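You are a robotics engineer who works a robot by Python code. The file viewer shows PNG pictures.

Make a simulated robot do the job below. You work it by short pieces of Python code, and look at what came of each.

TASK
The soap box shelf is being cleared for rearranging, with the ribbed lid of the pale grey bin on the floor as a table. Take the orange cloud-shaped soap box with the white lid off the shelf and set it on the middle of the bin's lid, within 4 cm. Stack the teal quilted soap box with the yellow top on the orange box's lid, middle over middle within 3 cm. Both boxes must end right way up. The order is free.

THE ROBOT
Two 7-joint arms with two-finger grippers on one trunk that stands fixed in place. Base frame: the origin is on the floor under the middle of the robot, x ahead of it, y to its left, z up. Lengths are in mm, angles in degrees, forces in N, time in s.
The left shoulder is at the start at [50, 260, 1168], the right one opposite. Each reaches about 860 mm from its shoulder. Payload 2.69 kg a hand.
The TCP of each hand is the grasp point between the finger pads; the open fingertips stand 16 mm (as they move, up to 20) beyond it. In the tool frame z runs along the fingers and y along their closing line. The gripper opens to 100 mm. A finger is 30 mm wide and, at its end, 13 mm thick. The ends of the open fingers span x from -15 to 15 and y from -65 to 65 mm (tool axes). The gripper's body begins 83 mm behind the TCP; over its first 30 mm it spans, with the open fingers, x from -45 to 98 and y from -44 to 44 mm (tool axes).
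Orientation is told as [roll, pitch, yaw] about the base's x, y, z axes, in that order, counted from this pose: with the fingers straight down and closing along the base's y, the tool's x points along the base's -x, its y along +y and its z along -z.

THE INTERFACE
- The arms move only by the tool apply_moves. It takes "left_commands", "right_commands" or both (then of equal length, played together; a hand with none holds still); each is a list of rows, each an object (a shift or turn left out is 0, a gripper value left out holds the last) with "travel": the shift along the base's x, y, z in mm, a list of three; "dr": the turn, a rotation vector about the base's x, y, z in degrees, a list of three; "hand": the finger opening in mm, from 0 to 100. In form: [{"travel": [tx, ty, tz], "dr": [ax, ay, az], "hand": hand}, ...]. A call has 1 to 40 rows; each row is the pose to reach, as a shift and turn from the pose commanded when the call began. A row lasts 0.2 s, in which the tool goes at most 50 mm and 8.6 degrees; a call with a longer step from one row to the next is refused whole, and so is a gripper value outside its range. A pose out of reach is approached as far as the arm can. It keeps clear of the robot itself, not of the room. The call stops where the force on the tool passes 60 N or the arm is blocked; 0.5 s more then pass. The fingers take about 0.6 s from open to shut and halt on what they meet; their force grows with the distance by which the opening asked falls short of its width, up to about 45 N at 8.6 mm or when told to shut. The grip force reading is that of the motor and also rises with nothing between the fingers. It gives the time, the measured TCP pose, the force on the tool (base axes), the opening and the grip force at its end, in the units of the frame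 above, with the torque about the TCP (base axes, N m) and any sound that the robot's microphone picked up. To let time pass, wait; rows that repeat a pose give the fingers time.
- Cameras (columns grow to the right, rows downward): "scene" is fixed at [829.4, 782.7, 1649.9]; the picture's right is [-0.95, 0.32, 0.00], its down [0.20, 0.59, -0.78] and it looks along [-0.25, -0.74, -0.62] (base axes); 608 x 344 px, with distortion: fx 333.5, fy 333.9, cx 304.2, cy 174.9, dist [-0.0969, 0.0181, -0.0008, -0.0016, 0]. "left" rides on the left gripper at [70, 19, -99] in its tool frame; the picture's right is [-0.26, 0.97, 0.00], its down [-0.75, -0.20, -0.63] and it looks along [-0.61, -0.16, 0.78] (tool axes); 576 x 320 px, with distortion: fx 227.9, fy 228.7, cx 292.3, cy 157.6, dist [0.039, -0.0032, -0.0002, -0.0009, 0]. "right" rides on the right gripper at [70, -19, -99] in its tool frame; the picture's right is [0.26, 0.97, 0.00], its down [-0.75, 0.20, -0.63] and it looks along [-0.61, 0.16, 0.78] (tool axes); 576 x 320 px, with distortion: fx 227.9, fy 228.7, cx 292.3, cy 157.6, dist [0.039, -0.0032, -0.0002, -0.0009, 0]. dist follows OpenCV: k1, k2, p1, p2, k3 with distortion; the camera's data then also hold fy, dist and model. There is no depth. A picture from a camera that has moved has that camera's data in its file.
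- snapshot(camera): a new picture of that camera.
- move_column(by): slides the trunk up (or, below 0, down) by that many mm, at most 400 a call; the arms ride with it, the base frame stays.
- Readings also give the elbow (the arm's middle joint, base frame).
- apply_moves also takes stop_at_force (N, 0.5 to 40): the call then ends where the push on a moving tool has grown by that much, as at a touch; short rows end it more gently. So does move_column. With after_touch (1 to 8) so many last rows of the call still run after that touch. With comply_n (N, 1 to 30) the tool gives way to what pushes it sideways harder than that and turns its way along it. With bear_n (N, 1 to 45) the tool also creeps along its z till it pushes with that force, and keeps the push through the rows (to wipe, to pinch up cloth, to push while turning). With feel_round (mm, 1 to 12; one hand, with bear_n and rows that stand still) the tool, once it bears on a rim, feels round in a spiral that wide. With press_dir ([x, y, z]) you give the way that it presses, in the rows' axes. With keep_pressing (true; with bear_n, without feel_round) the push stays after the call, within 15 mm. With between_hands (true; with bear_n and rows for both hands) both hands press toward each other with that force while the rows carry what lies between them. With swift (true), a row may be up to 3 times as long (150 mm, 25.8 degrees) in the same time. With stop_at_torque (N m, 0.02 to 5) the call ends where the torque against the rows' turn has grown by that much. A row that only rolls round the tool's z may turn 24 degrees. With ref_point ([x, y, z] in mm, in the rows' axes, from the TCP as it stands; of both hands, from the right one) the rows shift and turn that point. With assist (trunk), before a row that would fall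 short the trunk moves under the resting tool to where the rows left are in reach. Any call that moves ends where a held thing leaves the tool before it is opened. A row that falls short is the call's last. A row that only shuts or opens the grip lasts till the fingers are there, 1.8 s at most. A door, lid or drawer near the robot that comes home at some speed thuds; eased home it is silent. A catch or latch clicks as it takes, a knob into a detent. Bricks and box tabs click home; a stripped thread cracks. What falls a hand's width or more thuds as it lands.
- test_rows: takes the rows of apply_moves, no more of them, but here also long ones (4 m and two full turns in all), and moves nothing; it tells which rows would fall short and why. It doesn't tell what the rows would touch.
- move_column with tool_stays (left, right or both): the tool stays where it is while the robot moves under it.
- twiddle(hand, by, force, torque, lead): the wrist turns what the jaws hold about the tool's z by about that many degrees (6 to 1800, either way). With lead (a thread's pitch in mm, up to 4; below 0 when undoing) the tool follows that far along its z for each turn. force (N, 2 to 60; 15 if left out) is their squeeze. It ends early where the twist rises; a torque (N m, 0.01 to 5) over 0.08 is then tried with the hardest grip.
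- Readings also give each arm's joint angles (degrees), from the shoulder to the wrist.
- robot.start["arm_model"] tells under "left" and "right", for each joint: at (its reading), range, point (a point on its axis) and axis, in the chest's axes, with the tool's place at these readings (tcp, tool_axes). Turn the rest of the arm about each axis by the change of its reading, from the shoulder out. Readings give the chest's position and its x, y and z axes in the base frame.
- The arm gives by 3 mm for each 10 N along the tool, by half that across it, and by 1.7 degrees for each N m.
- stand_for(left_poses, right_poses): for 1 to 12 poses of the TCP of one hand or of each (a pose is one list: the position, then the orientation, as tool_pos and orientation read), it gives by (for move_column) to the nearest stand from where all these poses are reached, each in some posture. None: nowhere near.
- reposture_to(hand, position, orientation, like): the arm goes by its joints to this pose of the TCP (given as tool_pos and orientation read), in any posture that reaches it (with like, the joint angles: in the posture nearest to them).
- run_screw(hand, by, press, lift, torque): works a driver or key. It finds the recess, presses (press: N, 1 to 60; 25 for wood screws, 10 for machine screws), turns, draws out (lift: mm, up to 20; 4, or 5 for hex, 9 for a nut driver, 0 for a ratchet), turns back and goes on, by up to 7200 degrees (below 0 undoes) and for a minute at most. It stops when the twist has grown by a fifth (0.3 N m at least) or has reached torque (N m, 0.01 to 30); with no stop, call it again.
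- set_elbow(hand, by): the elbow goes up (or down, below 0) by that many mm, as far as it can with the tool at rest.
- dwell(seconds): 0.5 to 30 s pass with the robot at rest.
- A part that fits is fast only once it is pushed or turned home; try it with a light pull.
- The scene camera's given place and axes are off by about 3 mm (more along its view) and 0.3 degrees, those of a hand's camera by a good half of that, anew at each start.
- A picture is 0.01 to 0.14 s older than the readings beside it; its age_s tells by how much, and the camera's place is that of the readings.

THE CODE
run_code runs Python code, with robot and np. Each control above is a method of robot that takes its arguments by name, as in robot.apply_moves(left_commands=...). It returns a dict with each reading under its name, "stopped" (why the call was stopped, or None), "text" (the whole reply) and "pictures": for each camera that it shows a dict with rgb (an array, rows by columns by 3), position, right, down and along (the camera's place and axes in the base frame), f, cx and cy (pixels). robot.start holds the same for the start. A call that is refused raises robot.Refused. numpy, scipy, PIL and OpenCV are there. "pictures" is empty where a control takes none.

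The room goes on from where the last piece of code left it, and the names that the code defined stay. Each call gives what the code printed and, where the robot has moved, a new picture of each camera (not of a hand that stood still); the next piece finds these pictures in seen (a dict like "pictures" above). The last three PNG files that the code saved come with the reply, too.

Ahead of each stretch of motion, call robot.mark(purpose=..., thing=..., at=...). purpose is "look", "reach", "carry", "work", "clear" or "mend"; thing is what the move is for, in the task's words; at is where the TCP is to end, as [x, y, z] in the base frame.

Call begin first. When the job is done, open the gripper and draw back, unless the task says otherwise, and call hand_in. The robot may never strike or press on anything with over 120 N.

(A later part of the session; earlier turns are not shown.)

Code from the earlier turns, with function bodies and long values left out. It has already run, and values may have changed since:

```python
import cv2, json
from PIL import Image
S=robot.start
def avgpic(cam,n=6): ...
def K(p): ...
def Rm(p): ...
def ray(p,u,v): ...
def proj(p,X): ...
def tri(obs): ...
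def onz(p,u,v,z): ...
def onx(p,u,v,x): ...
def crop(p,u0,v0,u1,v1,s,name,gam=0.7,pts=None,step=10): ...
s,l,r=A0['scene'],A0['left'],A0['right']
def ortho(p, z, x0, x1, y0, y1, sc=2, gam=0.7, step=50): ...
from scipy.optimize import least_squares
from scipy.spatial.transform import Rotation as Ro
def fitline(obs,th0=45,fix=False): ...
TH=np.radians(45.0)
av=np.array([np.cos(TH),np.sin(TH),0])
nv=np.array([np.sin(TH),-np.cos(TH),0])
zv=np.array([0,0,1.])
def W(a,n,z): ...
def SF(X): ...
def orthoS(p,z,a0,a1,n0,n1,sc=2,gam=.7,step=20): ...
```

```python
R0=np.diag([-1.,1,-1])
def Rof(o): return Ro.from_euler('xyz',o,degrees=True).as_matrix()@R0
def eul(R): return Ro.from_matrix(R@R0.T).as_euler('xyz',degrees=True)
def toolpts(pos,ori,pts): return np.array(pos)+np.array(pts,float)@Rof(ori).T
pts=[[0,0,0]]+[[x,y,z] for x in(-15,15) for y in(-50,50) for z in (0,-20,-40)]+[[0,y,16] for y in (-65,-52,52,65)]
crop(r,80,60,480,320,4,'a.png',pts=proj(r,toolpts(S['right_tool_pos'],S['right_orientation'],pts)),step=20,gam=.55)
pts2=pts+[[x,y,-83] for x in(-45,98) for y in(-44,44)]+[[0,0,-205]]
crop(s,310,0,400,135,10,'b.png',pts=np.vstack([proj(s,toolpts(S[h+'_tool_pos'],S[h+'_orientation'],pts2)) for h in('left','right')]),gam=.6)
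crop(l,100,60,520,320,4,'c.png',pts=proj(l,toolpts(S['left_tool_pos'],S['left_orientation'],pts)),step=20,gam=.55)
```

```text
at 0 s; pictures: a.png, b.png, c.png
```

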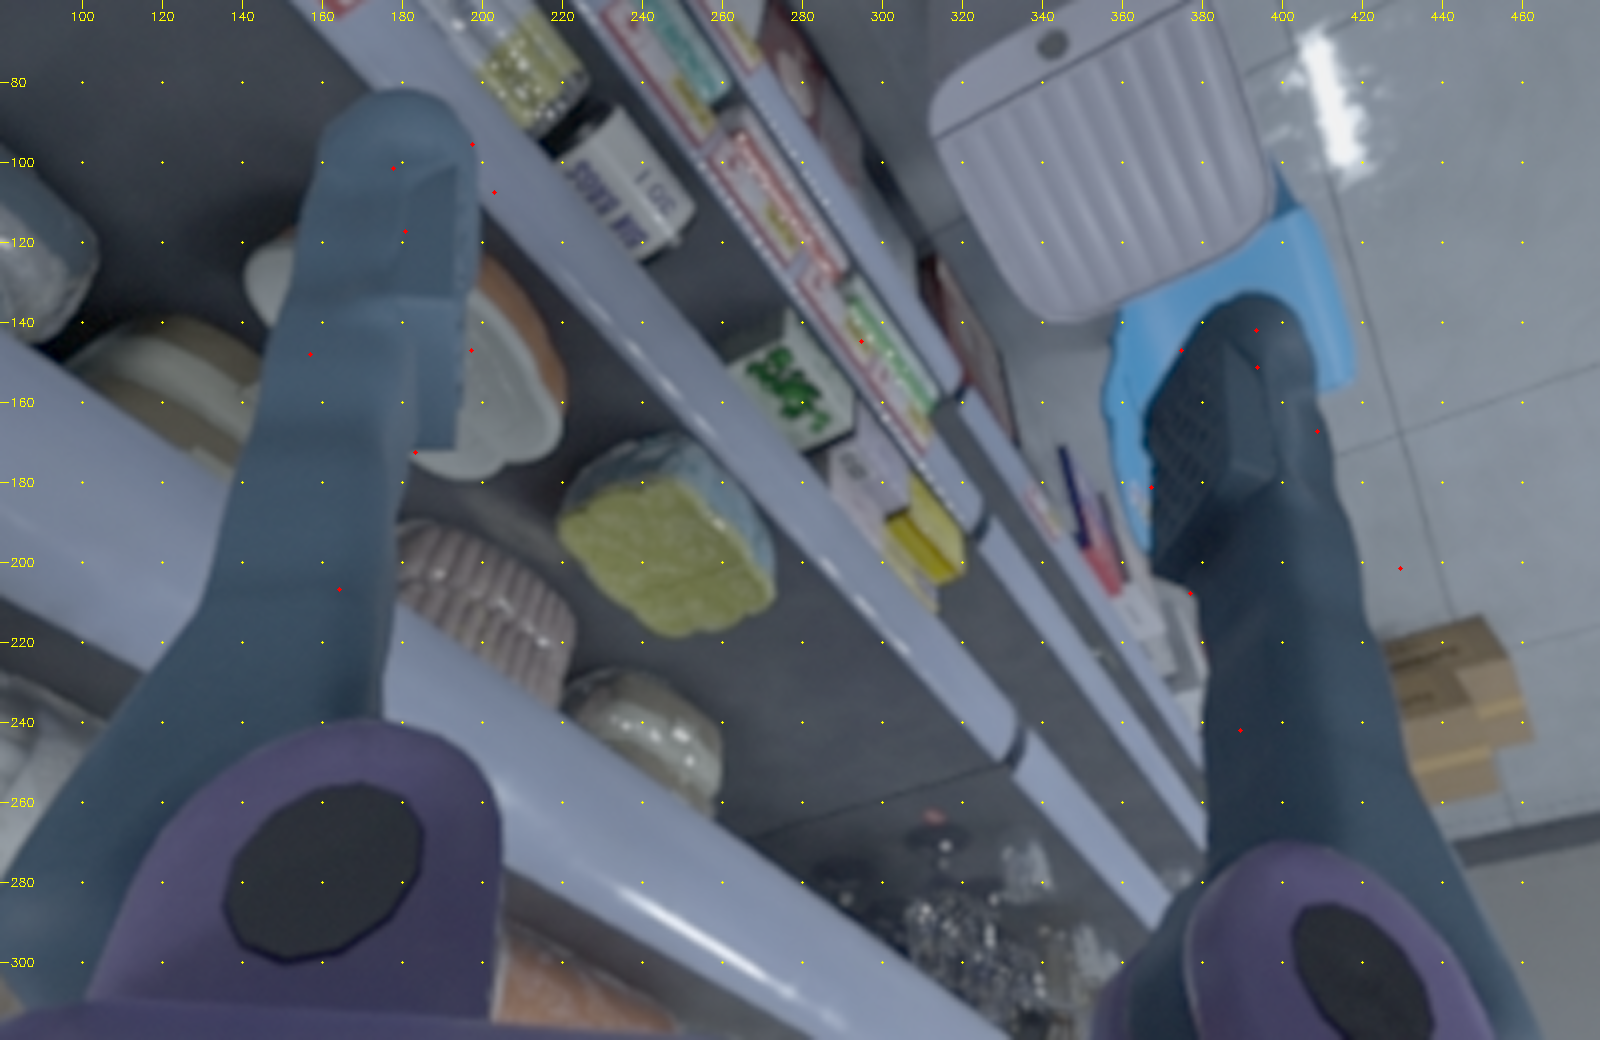

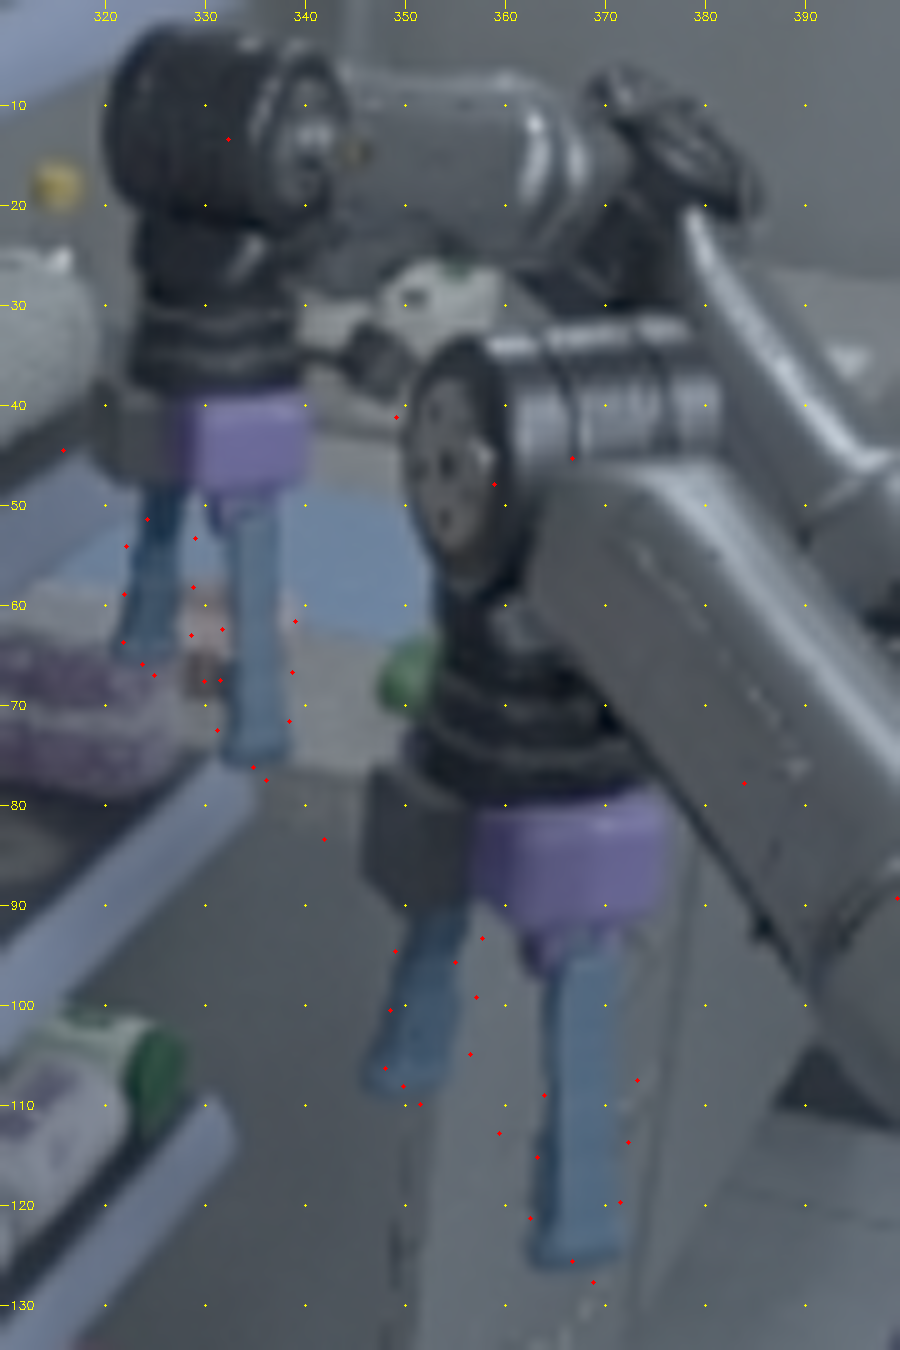

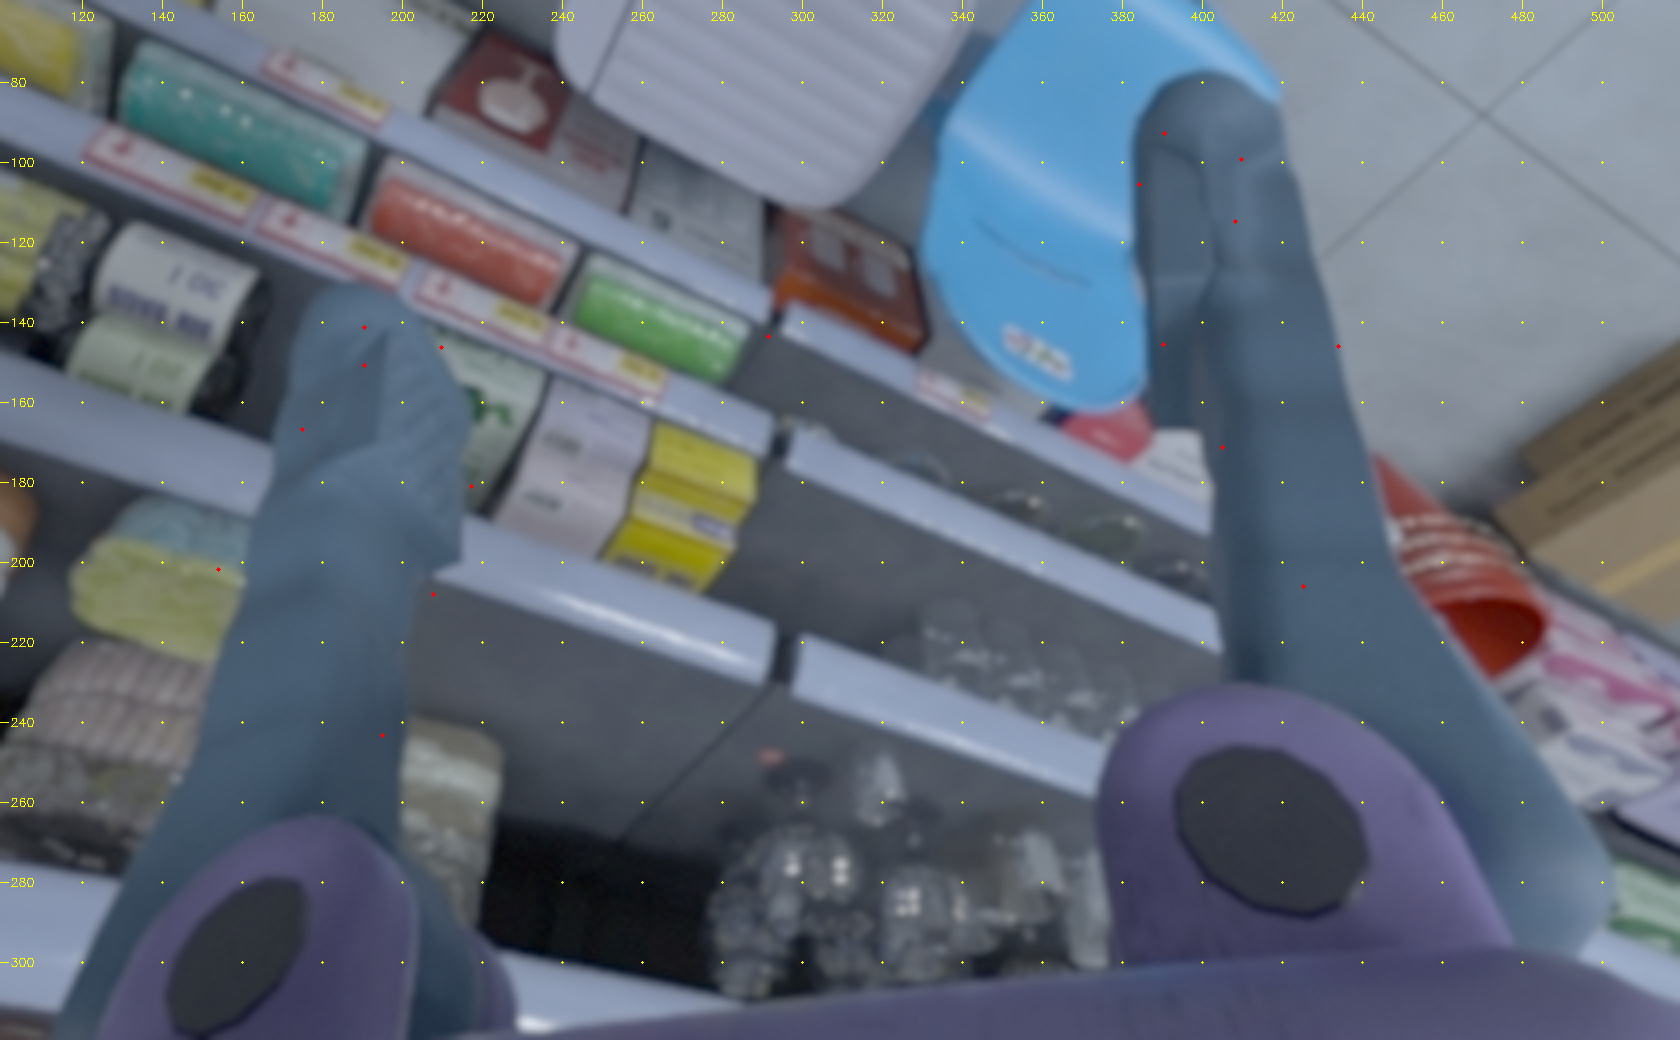

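```python
rt=dict(r);rt.update(position=np.array([70.,-19,-99]))
Rr=Rof(S['right_orientation'])
for k in('right','down','along'): rt[k]=Rr.T@r[k]
rt['position']=Rr.T@(r['position']-np.array(S['right_tool_pos']))
print(rt['position'])
def sym(p1,p2):
    o1,d1=ray(rt,*p1);o2,d2=ray(rt,*p2);m=np.array([1,-1,1]);o1=o1*m;d1=d1*m
    A=np.zeros((3,3));b=np.zeros(3)
    for o,d in((o1,d1),(o2,d2)):
        M=np.eye(3)-np.outer(d,d);A+=M;b+=M@o
    X=np.linalg.solve(A,b);return X.round(1),np.linalg.norm(M@(X-o2)).round(1)
print('pivot',sym((160.5,277.5),(420.5,303)))
print('pad rear far corner',sym((193,172),(367.5,202.5)))
print('pad rear near corner',sym((194.5,135),(387,180)))
print('pad front near corner',sym((195,100),(385.5,146)))
AM=S['arm_model']
def fk(h,q,cz):
    m=AM[h];R=np.eye(3);t=np.zeros(3);pts=[];axs=[]
    for i in range(7):
        p=np.array(m['point'][i]);a=np.array(m['axis'][i]);a/=np.linalg.norm(a)
        pts.append(R@p+t);axs.append(R@a)
        Ri=Ro.from_rotvec(a*np.radians(q[i]-m['at'][i])).as_matrix()
        t=R@(p-Ri@p)+t;R=R@Ri
    c=np.array([0,0,cz])
    return R@np.array(m['tcp'])+t+c,R@np.array(m['tool_axes']).T,np.array(pts)+c,np.array(axs)
def ik(h,P,R,cz,q0,ez=None,w=0.02):
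    lo,hi=np.array(AM[h]['range']).T
    def res(q):
        p,Rq,pts,_=fk(h,q,cz)
        out=[p-P,200*Ro.from_matrix(Rq@R.T).as_rotvec(),w*(q-q0)]
        if ez is not None: out.append([0.1*(pts[3][2]-ez)])
        return np.concatenate(out)
    z=least_squares(res,np.clip(q0,lo+1,hi-1),bounds=(lo,hi));return z.x,np.linalg.norm(z.fun[:6])
def Rg(tilt,yaw=0):
    t=np.radians(tilt);y=np.radians(yaw);h=np.cos(y)*av-np.sin(y)*nv
    z=np.cos(t)*h-np.sin(t)*zv;x=np.sin(t)*h+np.cos(t)*zv
    return np.array([x,np.cross(z,x),z]).T
q0=np.array(S['right_joint angles'])
for cz in (1167,1050,1000,950):
  for nm,P in (('orange',W(-20,760,925)),('pre',W(-110,760,935)),('out',W(-110,600,945)),('teal',W(140,750,925)),('bin',W(347,456,450))):
    qq=q0.copy();qq[6]=-10;qq[4]=0
    q,e=ik('right',P,Rg(28),cz,qq,ez=1000 if nm!='bin' else None)
    _,_,pts,axs=fk('right',q,cz)
    print(cz,nm,q.round(0),round(e,1),'elbow',SF(pts[3]),'wrist',SF(pts[5]),'ax6',(SF(axs[5]*100)))
```

```text
[ 68.72693302 -19.6        -99.22010219]
pivot (array([  6.1,  35.1, -73.7]), np.float64(0.5))
pad rear far corner (array([-18.1,  47.3, -15. ]), np.float64(0.4))
pad rear near corner (array([  4.8,  45.9, -17.7]), np.float64(1.1))
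pad front near corner (array([ 5.3, 54.9, 11.8]), np.float64(0.4))
1167 orange [ 13.  58.   8.  68. -69.  74. -74.] 0.0 elbow [-306.1  457.7 1000.9] wrist [-201.   759.9 1021.3] ax6 [ 45.1 -27.6  84.9]
1167 pre [  5.  58.  24.  63. -71.  86. -79.] 0.0 elbow [-327.1  442.7 1001.3] wrist [-291.   759.9 1031.3] ax6 [ 46.1 -19.4  86.6]
1167 out [-41.  48.  51. 105. -63.  71. -68.] 0.0 elbow [-419.2  309.   999.8] wrist [-291.   600.  1041.3] ax6 [ 43.6 -37.   82. ]
1167 teal [ 34.  51. -19.  68. -75.  59. -63.] 0.0 elbow [-231.1  492.5 1000.3] wrist [ -41.   749.9 1021.3] ax6 [ 42.  -44.9  78.9]
1167 bin [  30.   -5.  -23.    7.  -45.   25. -144.] 73.0 elbow [  3.5 320.8 891.5] wrist [151.1 419.3 624.5] ax6 [28.9 80.9 51.2]
1050 orange [ 21.  80. -13.  74. -45.  65. -70.] 0.0 elbow [-349.7  476.7  999.4] wrist [-201.   759.9 1021.3] ax6 [ 44.1 -34.5  82.9]
1050 pre [ 154.   98. -147.   69.  -39.   74.  -77.] 0.4 elbow [-380.4  451.9 1013.2] wrist [-291.1  759.3 1031.3] ax6 [ 45.8 -22.4  86. ]
1050 out [ 107.  120. -100.  110.  -43.   64.  -65.] 0.0 elbow [-456.9  328.4 1002.1] wrist [-291.   600.  1041.3] ax6 [ 42.5 -42.5  79.9]
1050 teal [ 64.  68. -58.  74. -53.  52. -57.] 0.0 elbow [-266.7  523.4  997.4] wrist [ -41.   749.9 1021.3] ax6 [ 39.4 -54.2  74.2]
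1050 bin [  25.    2.  -29.   29.  -60.   27. -120.] 0.1 elbow [-39.2 330.9 758.7] wrist [166.  456.  546.3] ax6 [40.8 49.5 76.7]
1000 orange [ 57.  86. -50.  74. -39.  65. -68.] 0.1 elbow [-352.6  479.1  989.7] wrist [-201.   759.8 1021.3] ax6 [ 43.6 -37.2  82. ]
1000 pre [ 62.  94. -59.  68. -30.  74. -77.] 0.1 elbow [-381.8  453.2 1011.6] wrist [-291.   760.1 1031.3] ax6 [ 45.8 -22.3  86.1]
1000 out [ 90. 119. -83. 109. -34.  63. -65.] 0.0 elbow [-459.9  330.3 1001.7] wrist [-291.   600.  1041.3] ax6 [ 42.5 -42.5  79.9]
1000 teal [-66. 112.  59.  74. -24.  45. -68.] 0.3 elbow [-267.4  524.  1047.4] wrist [ -41.2  749.7 1021.2] ax6 [ 43.5 -37.7  81.8]
1000 bin [ 21.  12. -41.  53. -76.  18. -88.] 0.0 elbow [-94.3 352.3 702.2] wrist [166.  456.  546.3] ax6 [46.9 -3.7 88.2]
950 orange [ 150.   83. -145.   72.  -30.   66.  -69.] 0.2 elbow [-350.2  478.5  987.5] wrist [-200.9  760.2 1021.4] ax6 [ 43.7 -36.5  82.2]
950 pre [ 19.  99. -17.  67. -23.  76. -76.] 0.0 elbow [-377.1  452.7 1000. ] wrist [-291.   760.  1031.3] ax6 [ 45.6 -24.1  85.7]
950 out [ 73. 120. -66. 108. -25.  63. -66.] 0.0 elbow [-456.4  328.3 1001. ] wrist [-291.   600.  1041.3] ax6 [ 42.8 -41.1  80.5]
950 teal [-65. 112.  67.  73. -32.  50. -59.] 0.0 elbow [-267.1  523.3 1002.6] wrist [ -41.   749.9 1021.3] ax6 [ 40.3 -51.1  75.9]
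950 bin [  19.   16.  -39.   67. -105.   20.  -56.] 0.0 elbow [-121.   359.6  651.9] wrist [166.  456.  546.3] ax6 [ 39.  -55.6  73.4]
at 0 s; pictures: none, as the robot has not moved
```

```python
print('seam',fitline([(s,181,176),(s,200,183),(s,210,187),(l,291,232.5),(l,280,244.5),(l,266,259),(r,328,251.5),(r,310,255.8),(r,292,260.5)],th0=-45))
print('cab leg',SF(onz(s,332,181.5,0)),SF(onz(s,337,188,0)),'shelf end',SF(onz(s,331,75.5,897)))
print('chair top',tri([(s,655/3,960/3),(l,1078/3,444/3)]), SF(tri([(s,655/3,960/3),(l,1078/3,444/3)])[0]))
print('purple box',SF(onz(s,320,79,895)),SF(onz(s,307,76,895)), 'stain',SF(onz(s,308,84,895)))
cz=1017
for nm,P in (('out',W(-125,640,950)),('pre',W(-115,760,930)),('orange',W(-30,760,925)),('teal',W(135,750,925)),('outc',W(0,600,940)),('bin',W(330,456,450))):
  for ez in (820,880,940):
    q,e=ik('right',P,Rg(23),cz,np.array([0,60,10,90,-50,70,-70.]),ez=ez if nm!='bin' else ez-150)
    _,_,pts,axs=fk('right',q,cz)
    print(nm,q.round(0),round(e,1),'elbow',SF(pts[3]),pts[3].round(),'wrist',SF(pts[5]),'ax6',(SF(axs[5]*100)))
qo,e=ik('right',W(-125,610,960),Rg(23),cz,np.array([0,60,10,90,-50,70,-70.]),ez=860)
print(qo)
for t in np.linspace(0,1,9):
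    p,R,pts,_=fk('right',q0+(qo-q0)*t,cz);print(round(t,2),SF(p),'wrist',SF(pts[5]),'elbow',SF(pts[3]),'cam',SF(p+R@[98,-19,-105]))
print(robot.stand_for(right_poses=[list(P)+list(eul(Rg(23))) for P in (W(-115,760,930),W(135,750,925),W(330,456,450))])['text'])
```

```text
seam (array([ -44.77, -495.36,  896.08]), array([ 0.9,  0.6, -0.7,  0.8, -1. , -1.9, -1.4,  1. ,  2.6]))
cab leg [-732.1  709.9    0. ] [-677.8  646.6    0. ] shelf end [-605.4  713.   897. ]
chair top (array([931.3, 120.5, 499.2]), [0.6, 0.6]) [743.7 573.3 499.2]
purple box [-533.4  751.2  895. ] [-540.4  837.1  895. ] stain [-439.4  782.3  895. ]
out [ -6.  51.  58.  99. -71.  98. -46.] 0.0 elbow [-344.3  399.2  820.6] [  39. -526.  821.] wrist [-313.7  640.  1030.1] ax6 [ 28.2 -69.2  66.4]
out [-32.  59.  64.  99. -56.  83. -54.] 0.0 elbow [-407.   372.8  879.4] [ -24. -551.  879.] wrist [-313.7  640.  1030.1] ax6 [ 31.5 -59.1  74.3]
out [-56.  63.  74.  99. -44.  73. -62.] 0.0 elbow [-437.7  358.8  938.5] [ -56. -563.  939.] wrist [-313.7  640.  1030.1] ax6 [ 34.5 -46.7  81.4]
pre [ 34.  48.  44.  68. -99. 114. -62.] 0.4 elbow [-235.   490.6  849.2] [ 181. -513.  849.] wrist [-303.7  759.5 1009.9] ax6 [ 34.5 -47.1  81.2]
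pre [ 15.  62.  32.  68. -72.  95. -63.] 0.0 elbow [-320.3  466.9  881.1] [ 104. -557.  881.] wrist [-303.7  759.9 1010.1] ax6 [ 35.  -44.7  82.3]
pre [ -5.  75.  28.  68. -49.  82. -71.] 0.0 elbow [-368.2  453.9  939.8] [  61. -581.  940.] wrist [-303.7  760.  1010.1] ax6 [ 36.9 -32.7  87. ]
orange [  36.   42.   35.   73. -101.  106.  -57.] 0.2 elbow [-200.5  489.3  833.6] [ 204. -488.  834.] wrist [-218.7  759.7 1005. ] ax6 [ 32.9 -54.1  77.4]
orange [ 21.  61.  17.  73. -70.  83. -59.] 0.0 elbow [-304.2  477.1  880.7] [ 122. -552.  881.] wrist [-218.7  759.9 1005.1] ax6 [ 33.5 -51.5  78.9]
orange [ 14.  75.   4.  73. -50.  71. -66.] 0.0 elbow [-345.9  472.9  939.9] [  90. -579.  940.] wrist [-218.7  759.9 1005.1] ax6 [ 35.8 -40.3  84.2]
teal [  44.   30.   19.   75. -109.   92.  -51.] 0.1 elbow [-121.8  490.2  829.5] [ 261. -433.  830.] wrist [ -53.7  749.8 1005. ] ax6 [ 30.2 -63.3  71.2]
teal [ 42.  53. -10.  75. -79.  69. -49.] 0.0 elbow [-225.8  510.   880.1] [ 201. -520.  880.] wrist [ -53.7  749.9 1005.1] ax6 [ 29.5 -65.6  69.5]
teal [ 53.  65. -37.  75. -59.  56. -55.] 0.0 elbow [-265.2  518.4  938.4] [ 179. -554.  938.] wrist [ -53.7  749.9 1005.1] ax6 [ 31.8 -58.   75. ]
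outc [ -7.  51.  41. 115. -75.  78. -36.] 0.0 elbow [-341.9  401.4  820.3] [  42. -526.  820.] wrist [-188.7  600.  1020.1] ax6 [ 22.8 -81.3  53.6]
outc [-24.  62.  47. 115. -65.  64. -41.] 0.0 elbow [-392.   395.7  879.6] [   3. -557.  880.] wrist [-188.7  600.  1020.1] ax6 [ 25.5 -75.7  60.2]
outc [-47.  69.  59. 115. -54.  54. -48.] 0.0 elbow [-419.   392.3  938.6] [ -19. -574.  939.] wrist [-188.7  600.  1020.1] ax6 [ 29.1 -66.9  68.5]
bin [  15.   -1.   -7.   46.  -88.   35. -108.] 0.2 elbow [-69.9 287.4 703.2] [ 154. -253.  703.] wrist [141.2 455.8 530.3] ax6 [37.1 31.4 87.4]
bin [  22.   14.  -48.   46.  -32.   20. -127.] 0.1 elbow [-96.7 360.4 722.6] [ 186. -323.  723.] wrist [141.3 456.  530.2] ax6 [31.4 59.6 73.9]
bin [  39.   19.  -93.   46.   51.   23. -172.] 0.4 elbow [-71.3 422.2 767.7] [ 248. -349.  768.] wrist [141.4 456.5 530.2] ax6 [ 5.6 99.  12.7]
[-29.39548282  54.55707291  67.50370924 105.59765369 -58.65524173
  86.10117212 -48.11768174]
0.0 [ -65.8  509.4 1010.5] wrist [ -66.   509.4 1215.5] elbow [-367.3  439.3 1131. ] cam [-148.6  453.5 1115.4]
0.12 [ -45.   513.5 1004.6] wrist [ -75.2  527.5 1206.9] elbow [-366.8  454.9 1095.1] cam [-130.2  449.5 1102.8]
0.25 [ -30.7  519.7 1000.9] wrist [ -90.7  547.2 1195. ] elbow [-367.8  463.3 1057.2] cam [-113.6  448.8 1096.3]
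0.38 [-23.8 528.9 998.4] wrist [-112.8  567.5 1179. ] elbow [-370.5  464.1 1018.6] cam [-100.6  454.  1095.7]
0.5 [-25.  541.8 995.6] wrist [-141.3  586.6 1158.3] elbow [-374.9  457.4  980.7] cam [ -93.9  467.5 1099.2]
0.62 [-35.2 557.9 991.3] wrist [-176.2  602.7 1133.2] elbow [-380.7  443.2  944.6] cam [ -96.2  490.  1103.9]
0.75 [-55.  576.  984.3] wrist [-217.   613.4 1104.2] elbow [-387.6  421.9  911.7] cam [-110.5  520.7 1106.1]
0.88 [-84.9 594.3 973.9] wrist [-263.2  616.5 1072.6] elbow [-395.1  394.   883. ] cam [-139.1  556.1 1102.7]
1.0 [-125.  610.  960.] wrist [-313.7  610.  1040.1] elbow [-402.7  360.4  859.6] cam [-183.4  591.  1091.2]
by: -200.0
at 0 s; pictures: scene
```

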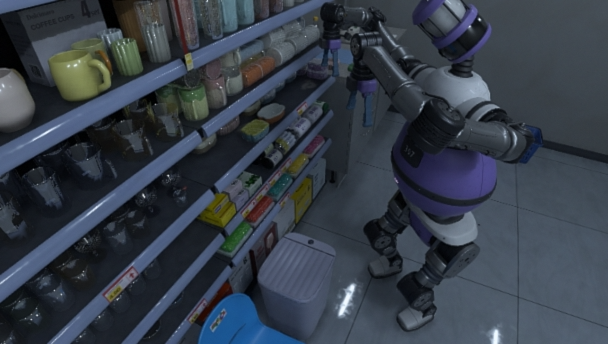

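```python
def symS(pR,pL):
    o1,d1=ray(s,*pR);o2,d2=ray(s,*pL);m=np.array([1,-1,1]);o1=o1*m;d1=d1*m
    A=np.zeros((3,3));b=np.zeros(3)
    for o,d in((o1,d1),(o2,d2)):
        M=np.eye(3)-np.outer(d,d);A+=M;b+=M@o
    X=np.linalg.solve(A,b);return X.round(1),np.linalg.norm(M@(X-o2)).round(1)
print('knee',symS((1135/3,702/3),(1247/3,868/3)))
print('toe',symS((1115/3,810/3),(1205/3,965/3)))
print('ankle',symS((1185/3,790/3),(1283/3,935/3)))
cz=977
qo,e=ik('right',W(-120,610,950),Rg(24),cz,np.array([0,60,10,90,-50,70,-70.]),ez=840)
print(qo)
for t in np.linspace(0,1,9):
    p,R,pts,_=fk('right',q0+(qo-q0)*t,cz);print(round(t,2),SF(p),'wrist',SF(pts[5]),'elbow',SF(pts[3]),'cam',SF(p+R@[98,-19,-105]))
crop(s,340,140,520,344,6,'a.png',step=20)
```

```text
knee (array([ 95.5, 173.9, 344.5]), np.float64(0.9))
toe (array([ 92.7, 167.8,  37. ]), np.float64(0.6))
ankle (array([-65. , 166.5,  31.8]), np.float64(2.1))
[-30.16230542  58.73229739  70.1160323  105.44264258 -57.27583671
  86.07008812 -44.28322339]
0.0 [-65.8 509.4 970.5] wrist [ -66.   509.4 1175.5] elbow [-367.3  439.3 1091. ] cam [-148.6  453.5 1075.4]
0.12 [-44.8 513.1 967.1] wrist [ -74.3  525.7 1169.5] elbow [-366.3  454.3 1058. ] cam [-129.2  447.9 1065.2]
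0.25 [-30.2 518.8 965.9] wrist [ -89.1  543.9 1160.7] elbow [-367.2  462.8 1023.3] cam [-111.5  446.  1061.3]
0.38 [-23.  527.6 966.2] wrist [-110.3  563.  1148.2] elbow [-369.9  464.5  987.8] cam [ -97.4  450.5 1063.8]
0.5 [-23.7 540.  966.7] wrist [-138.1  581.5 1131.7] elbow [-374.5  459.3  952.8] cam [ -89.5  463.7 1070.8]
0.62 [-33.3 555.9 966.2] wrist [-172.1  597.5 1111.2] elbow [-380.7  447.4  919.4] cam [ -90.9  486.4 1079.5]
0.75 [-52.3 574.1 963.6] wrist [-212.2  609.  1087.1] elbow [-388.3  429.   888.7] cam [-104.4  517.6 1086.4]
0.88 [-81.2 593.  958.2] wrist [-257.5  613.8 1060.7] elbow [-396.8  404.5  861.7] cam [-132.4  554.2 1088. ]
1.0 [-120.  610.  950.] wrist [-307.3  610.  1033.4] elbow [-405.8  374.5  839.3] cam [-176.1  591.  1082.2]
at 0 s; pictures: a.png
```

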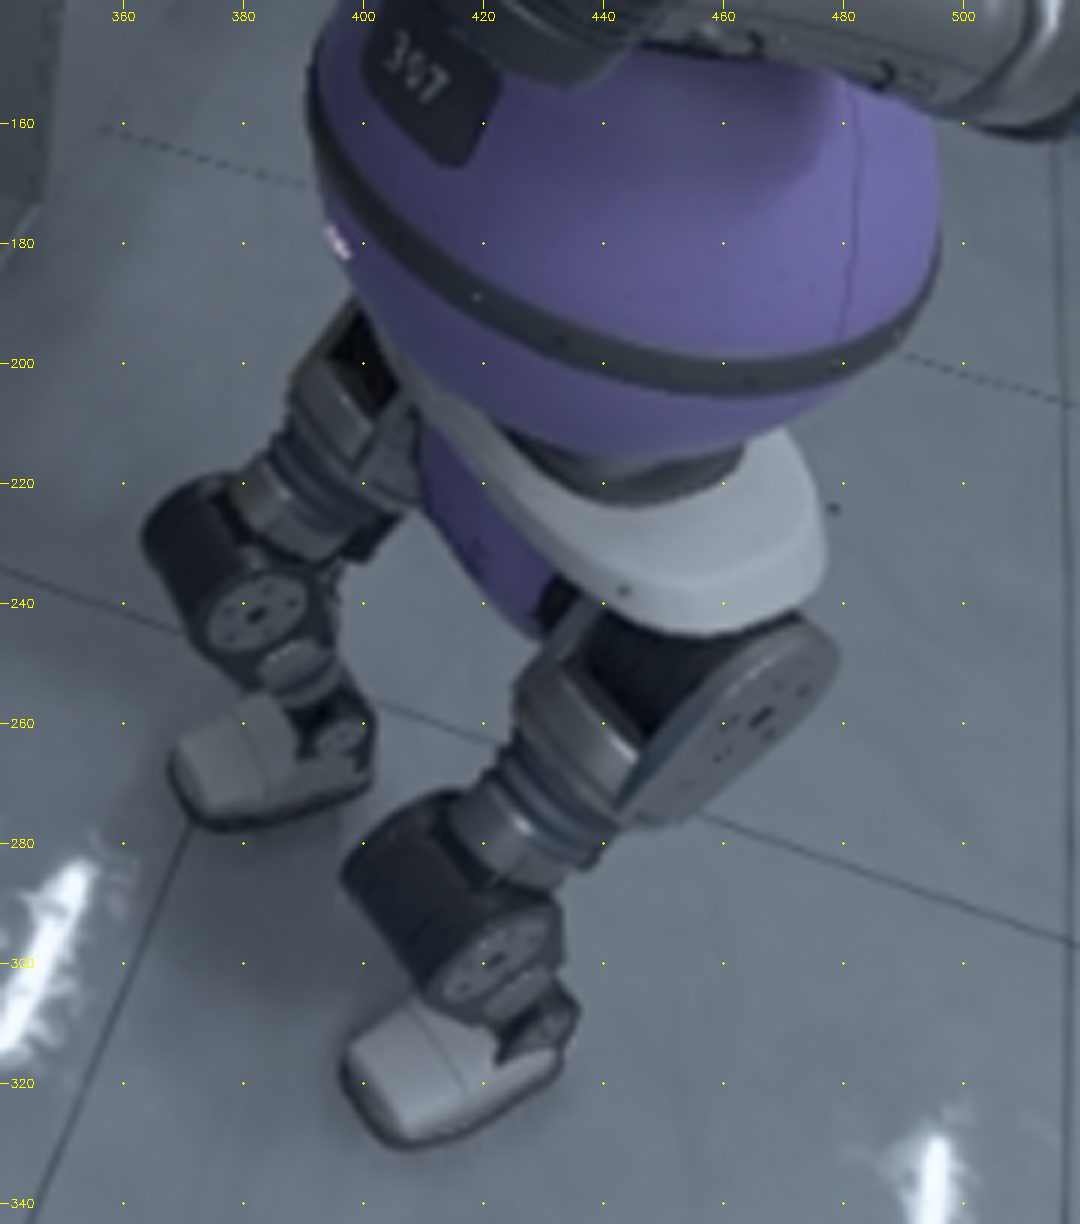

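```python
def show(R_):
    global last
    last=R_
    print('stopped',R_['stopped'],'clock',R_.get('clock'))
    if 'right_tool_pos' in R_:
        R=Rof(R_['right_orientation'])
        print('tcp',R_['right_tool_pos'],'SF',SF(R_['right_tool_pos']),'ori',R_['right_orientation'],'toolz',SF(R[:,2]*100),'tooly',SF(R[:,1]*100))
        print('F',R_['right_ft_force'],'F_SF',SF(R_['right_ft_force']),'T',R_['right_ft_torque'],'w',R_['right_grip_width'],'gf',R_['right_grip_force'])
        print('q',R_['right_joint angles'],'elbow',SF(R_['right_elbow']),'chest',R_['chest position'])
    else: print(R_['text'])
robot.mark(purpose='reach',thing='orange cloud-shaped soap box',at=[313,-406,966])
R_=robot.move_column(by=-195);show(R_);print(R_['text'])
```

```text
stopped None clock 3.0
tcp [314.5, -407.5, 967.3] SF [-65.8 510.5 967.3] ori [0.0, -0.1, 0.0] toolz [   0.1    0.1 -100. ] tooly [ 70.7 -70.7   0. ]
F [1.2, 0.2, 0.8] F_SF [1.  0.7 0.8] T [-0.01, 0.02, -0.01] w 99.9 gf 0.0
q [9.1, 108.9, 18.7, 119.7, -59.0, 103.4, -144.9] elbow [-364.3  438.5 1086.7] chest [-0.2, -0.5, 973.4]
clock: 3.0
left_tool_pos: [375.4, -23.6, 969.6]
left_orientation: [-0.1, -0.2, 0.1]
left_ft_force: [0.1, -0.4, -0.5]
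left_ft_torque: [0.0, 0.02, 0.0]
left_grip_width: 99.9
left_grip_force: 0.2
left_joint angles: [110.5, 7.8, -77.3, 93.0, -68.4, 103.6, -89.9]
left_elbow: [358.7, 286.2, 1092.3]
right_tool_pos: [314.5, -407.5, 967.3]
right_orientation: [0.0, -0.1, 0.0]
right_ft_force: [1.2, 0.2, 0.8]
right_ft_torque: [-0.01, 0.02, -0.01]
right_grip_width: 99.9
right_grip_force: 0.0
right_joint angles: [9.1, 108.9, 18.7, 119.7, -59.0, 103.4, -144.9]
right_elbow: [52.5, -567.7, 1086.7]
trunk travel left (down, up): [-31.0, 292.0]
chest position: [-0.2, -0.5, 973.4]
chest axes: [[1.0, 0.0, 0.0], [0.0, 1.0, 0.0], [0.0, 0.0, 1.0]]
at 3 s; pictures: scene, right, left
```

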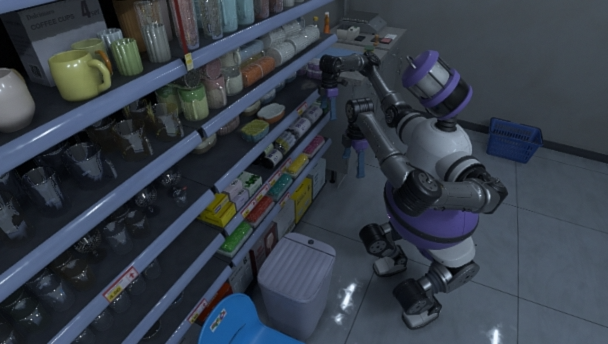

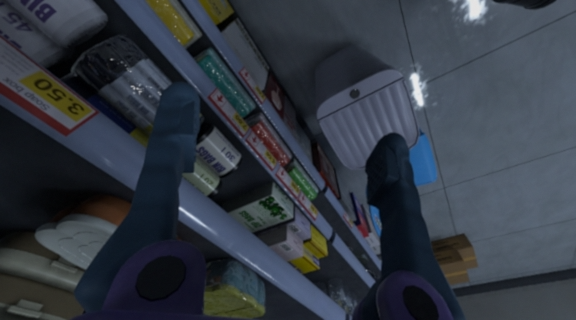

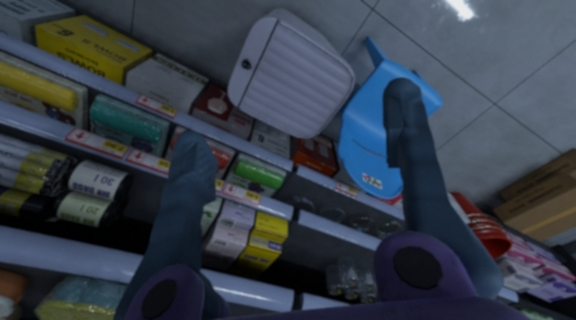

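```python
A1={c:avgpic(c) for c in ['left','right']}
cz=973
Pout=W(-125,595,940)
qo,e=ik('right',Pout,Rg(24),cz,np.array([0,60,10,90,-50,70,-70.]),ez=850)
print(qo,e)
robot.mark(purpose='reach',thing='orange cloud-shaped soap box',at=list(Pout))
R_=robot.reposture_to(hand='right',position=list(Pout),orientation=list(eul(Rg(24))),like=list(qo));show(R_)
A2={c:avgpic(c) for c in ['scene','right']}
crop(A2['right'],0,0,576,320,3,'a.png',step=20)
crop(A2['scene'],220,40,420,180,8,'b.png')
```

```text
[-41.37288424  57.52276533  76.11490446 108.32919572 -52.92625591
  82.03001143 -47.09952428] 0.014215800973624822
stopped None clock 6.0
tcp [332.7, -510.2, 940.3] SF [-125.5  596.   940.3] ori [-0.4, 66.0, -135.5] toolz [ 91.4   0.1 -40.7] tooly [ -0.2 100.   -0.3]
F [-0.1, -0.3, -0.1] F_SF [-0.3  0.1 -0.1] T [0.01, -0.03, -0.03] w 99.9 gf 0.1
q [40.5, 131.3, -63.5, 108.2, 9.9, 59.9, -101.7] elbow [-421.7  312.4 1134.3] chest [-1.2, -0.8, 971.9]
at 6 s; pictures: scene, right, a.png, b.png
```

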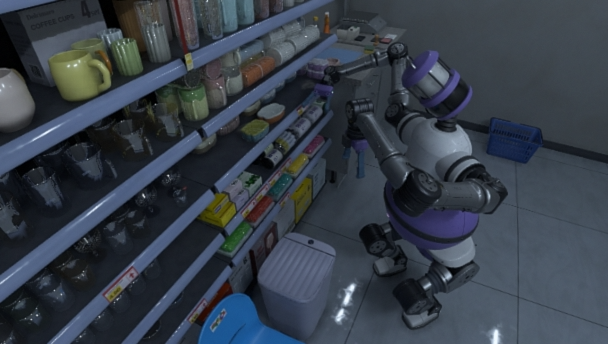

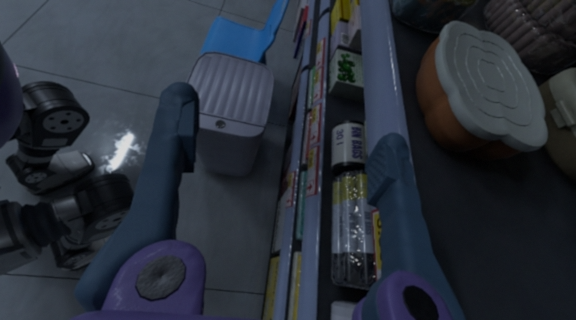

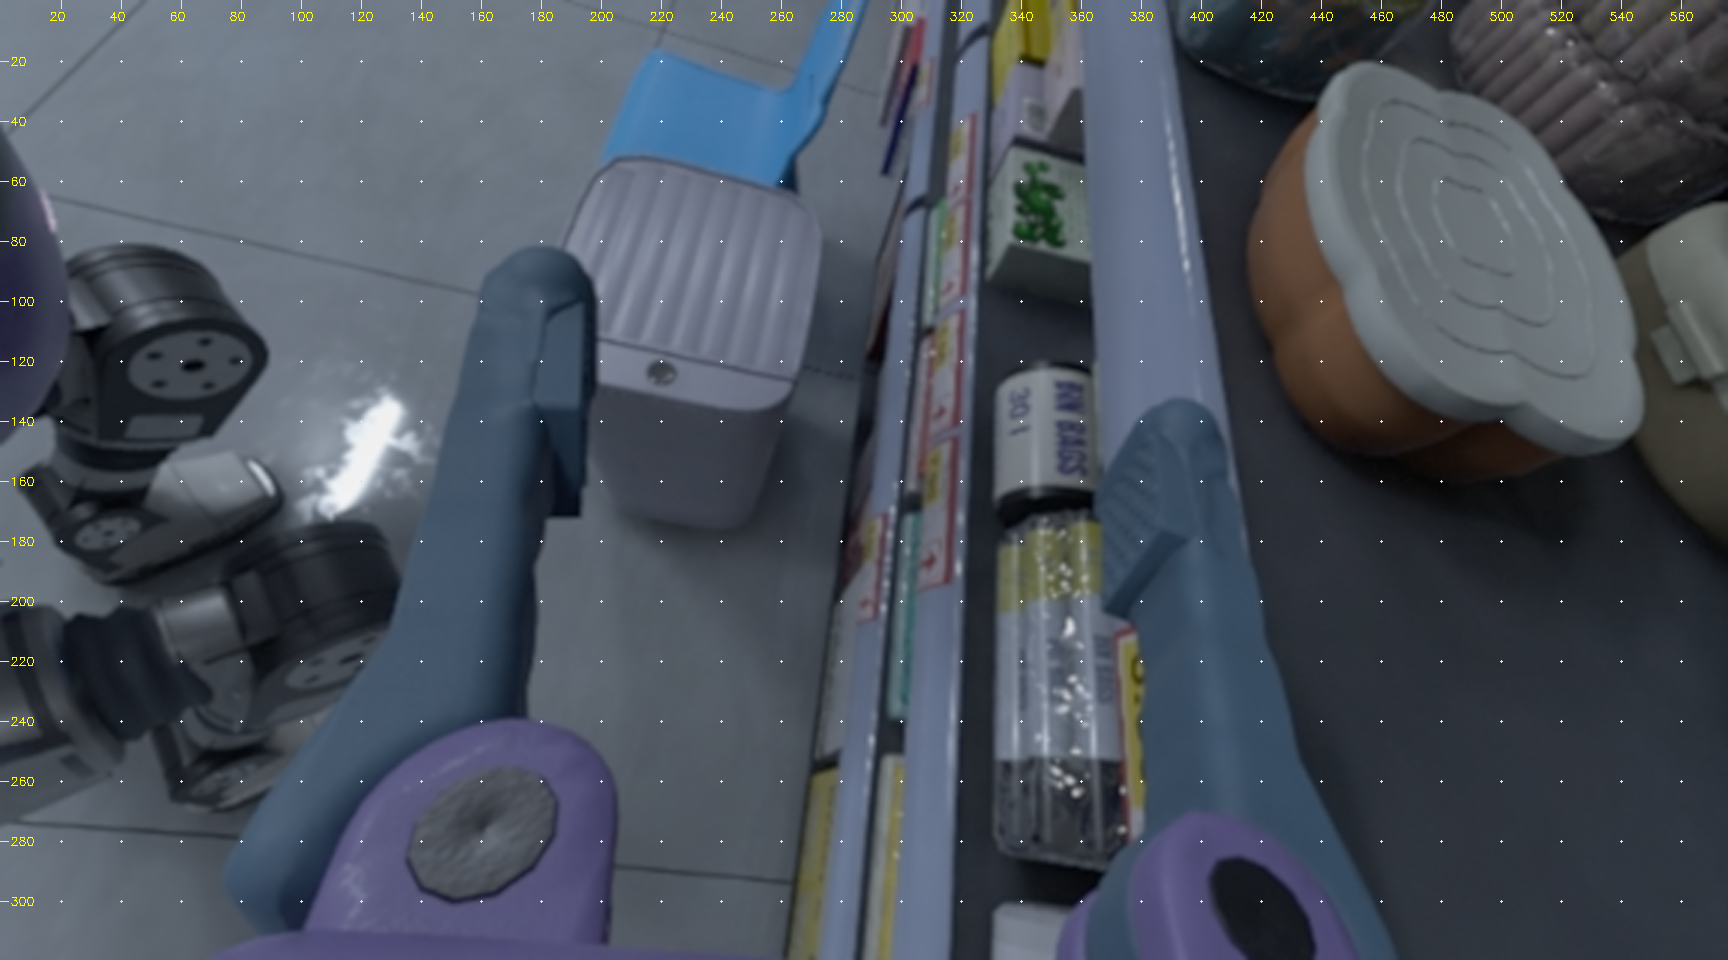

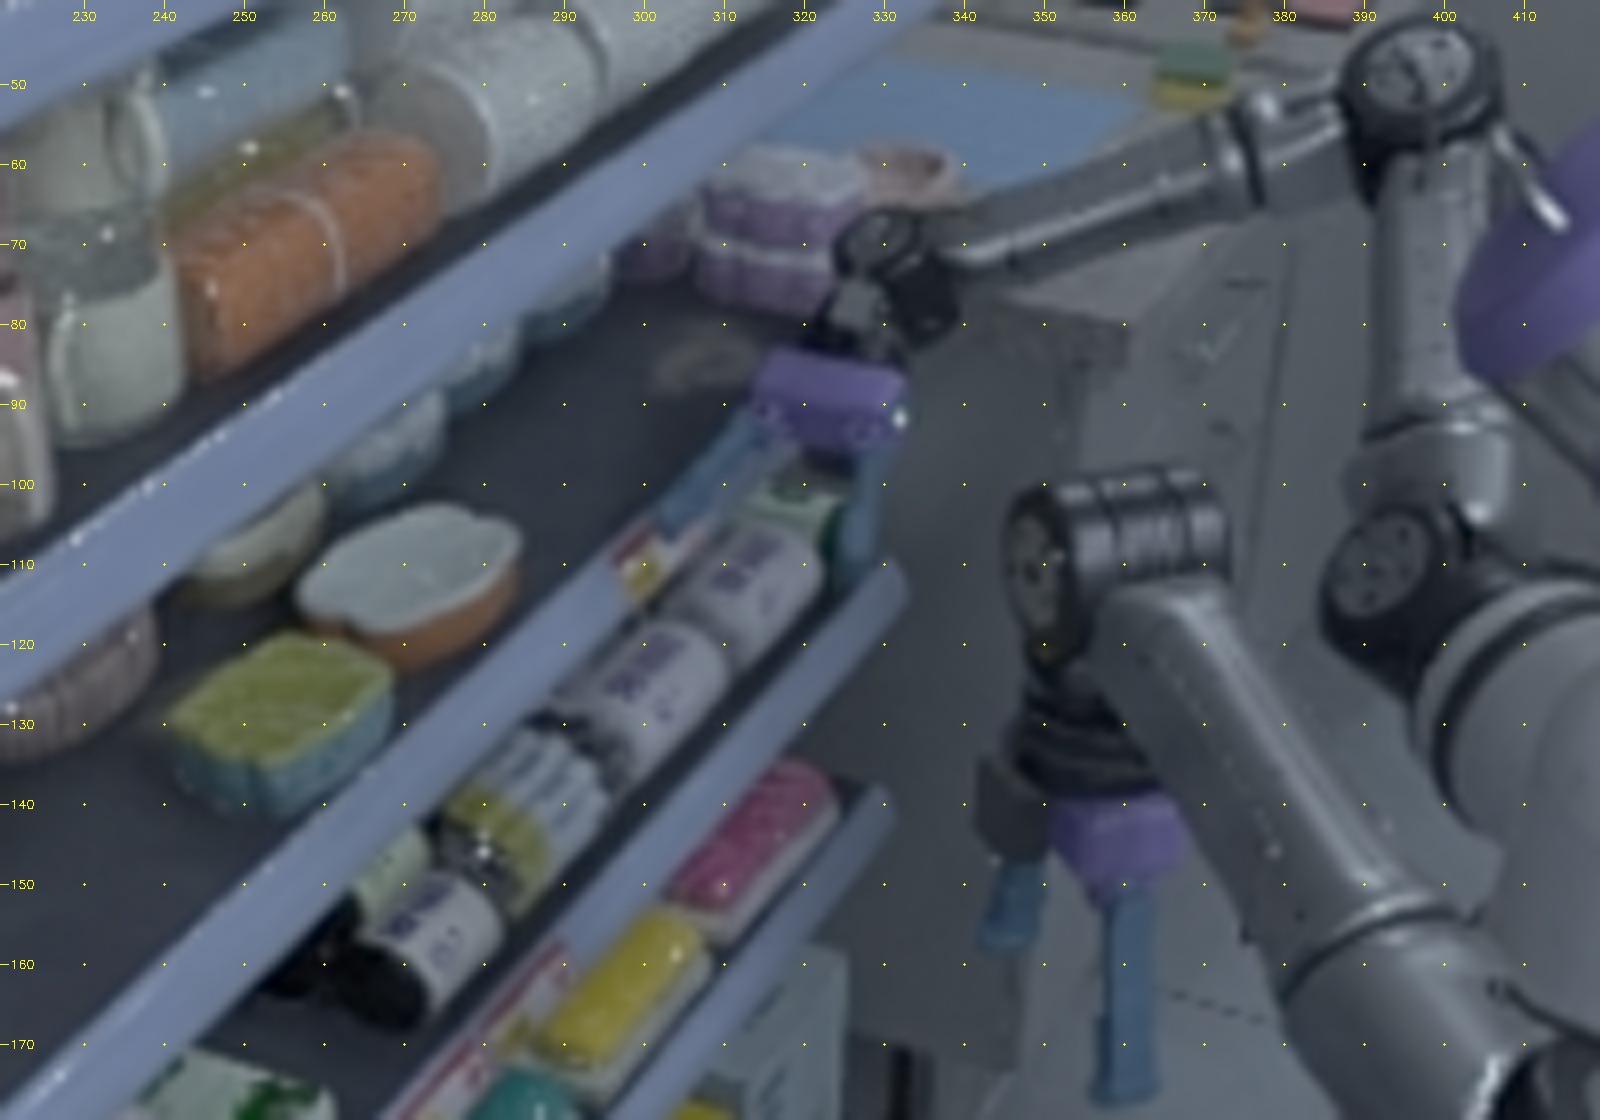

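```python
print(R_['text'].split('left_tool_pos')[0])
r2=A2['right']
crop(r2,390,0,576,180,8,'a.png',gam=.8)
Pc=Pout.copy();Rc=Rg(24)
def rowsof(poses,hand=None):
    out=[]
    for i,(P,R) in enumerate(poses):
        d={'travel':[float(x) for x in P-Pc],'dr':[float(x) for x in Ro.from_matrix(R@Rc.T).as_rotvec(degrees=True)]}
        if hand is not None: d['hand']=float(hand[i] if hasattr(hand,'__len__') else hand)
        out.append(d)
    return out
route=[W(-120,760,930),W(-30,760,925),W(-30,760,937),W(-30,620,937),W(100,520,800),W(330,456,550),W(330,456,450)]
print(robot.test_rows(right_commands=rowsof([(p,Rg(24)) for p in route]))['text'])
route2=route+[W(250,456,490),W(100,520,800),W(0,600,940),W(20,750,930),W(130,750,925),W(130,620,937),W(330,456,600),W(330,456,500)]
print(robot.test_rows(right_commands=rowsof([(p,Rg(24)) for p in route2]))['text'])
```

```text
clock: 6.0

every row is in reach
every row is in reach
at 6 s; pictures: scene, a.png
```

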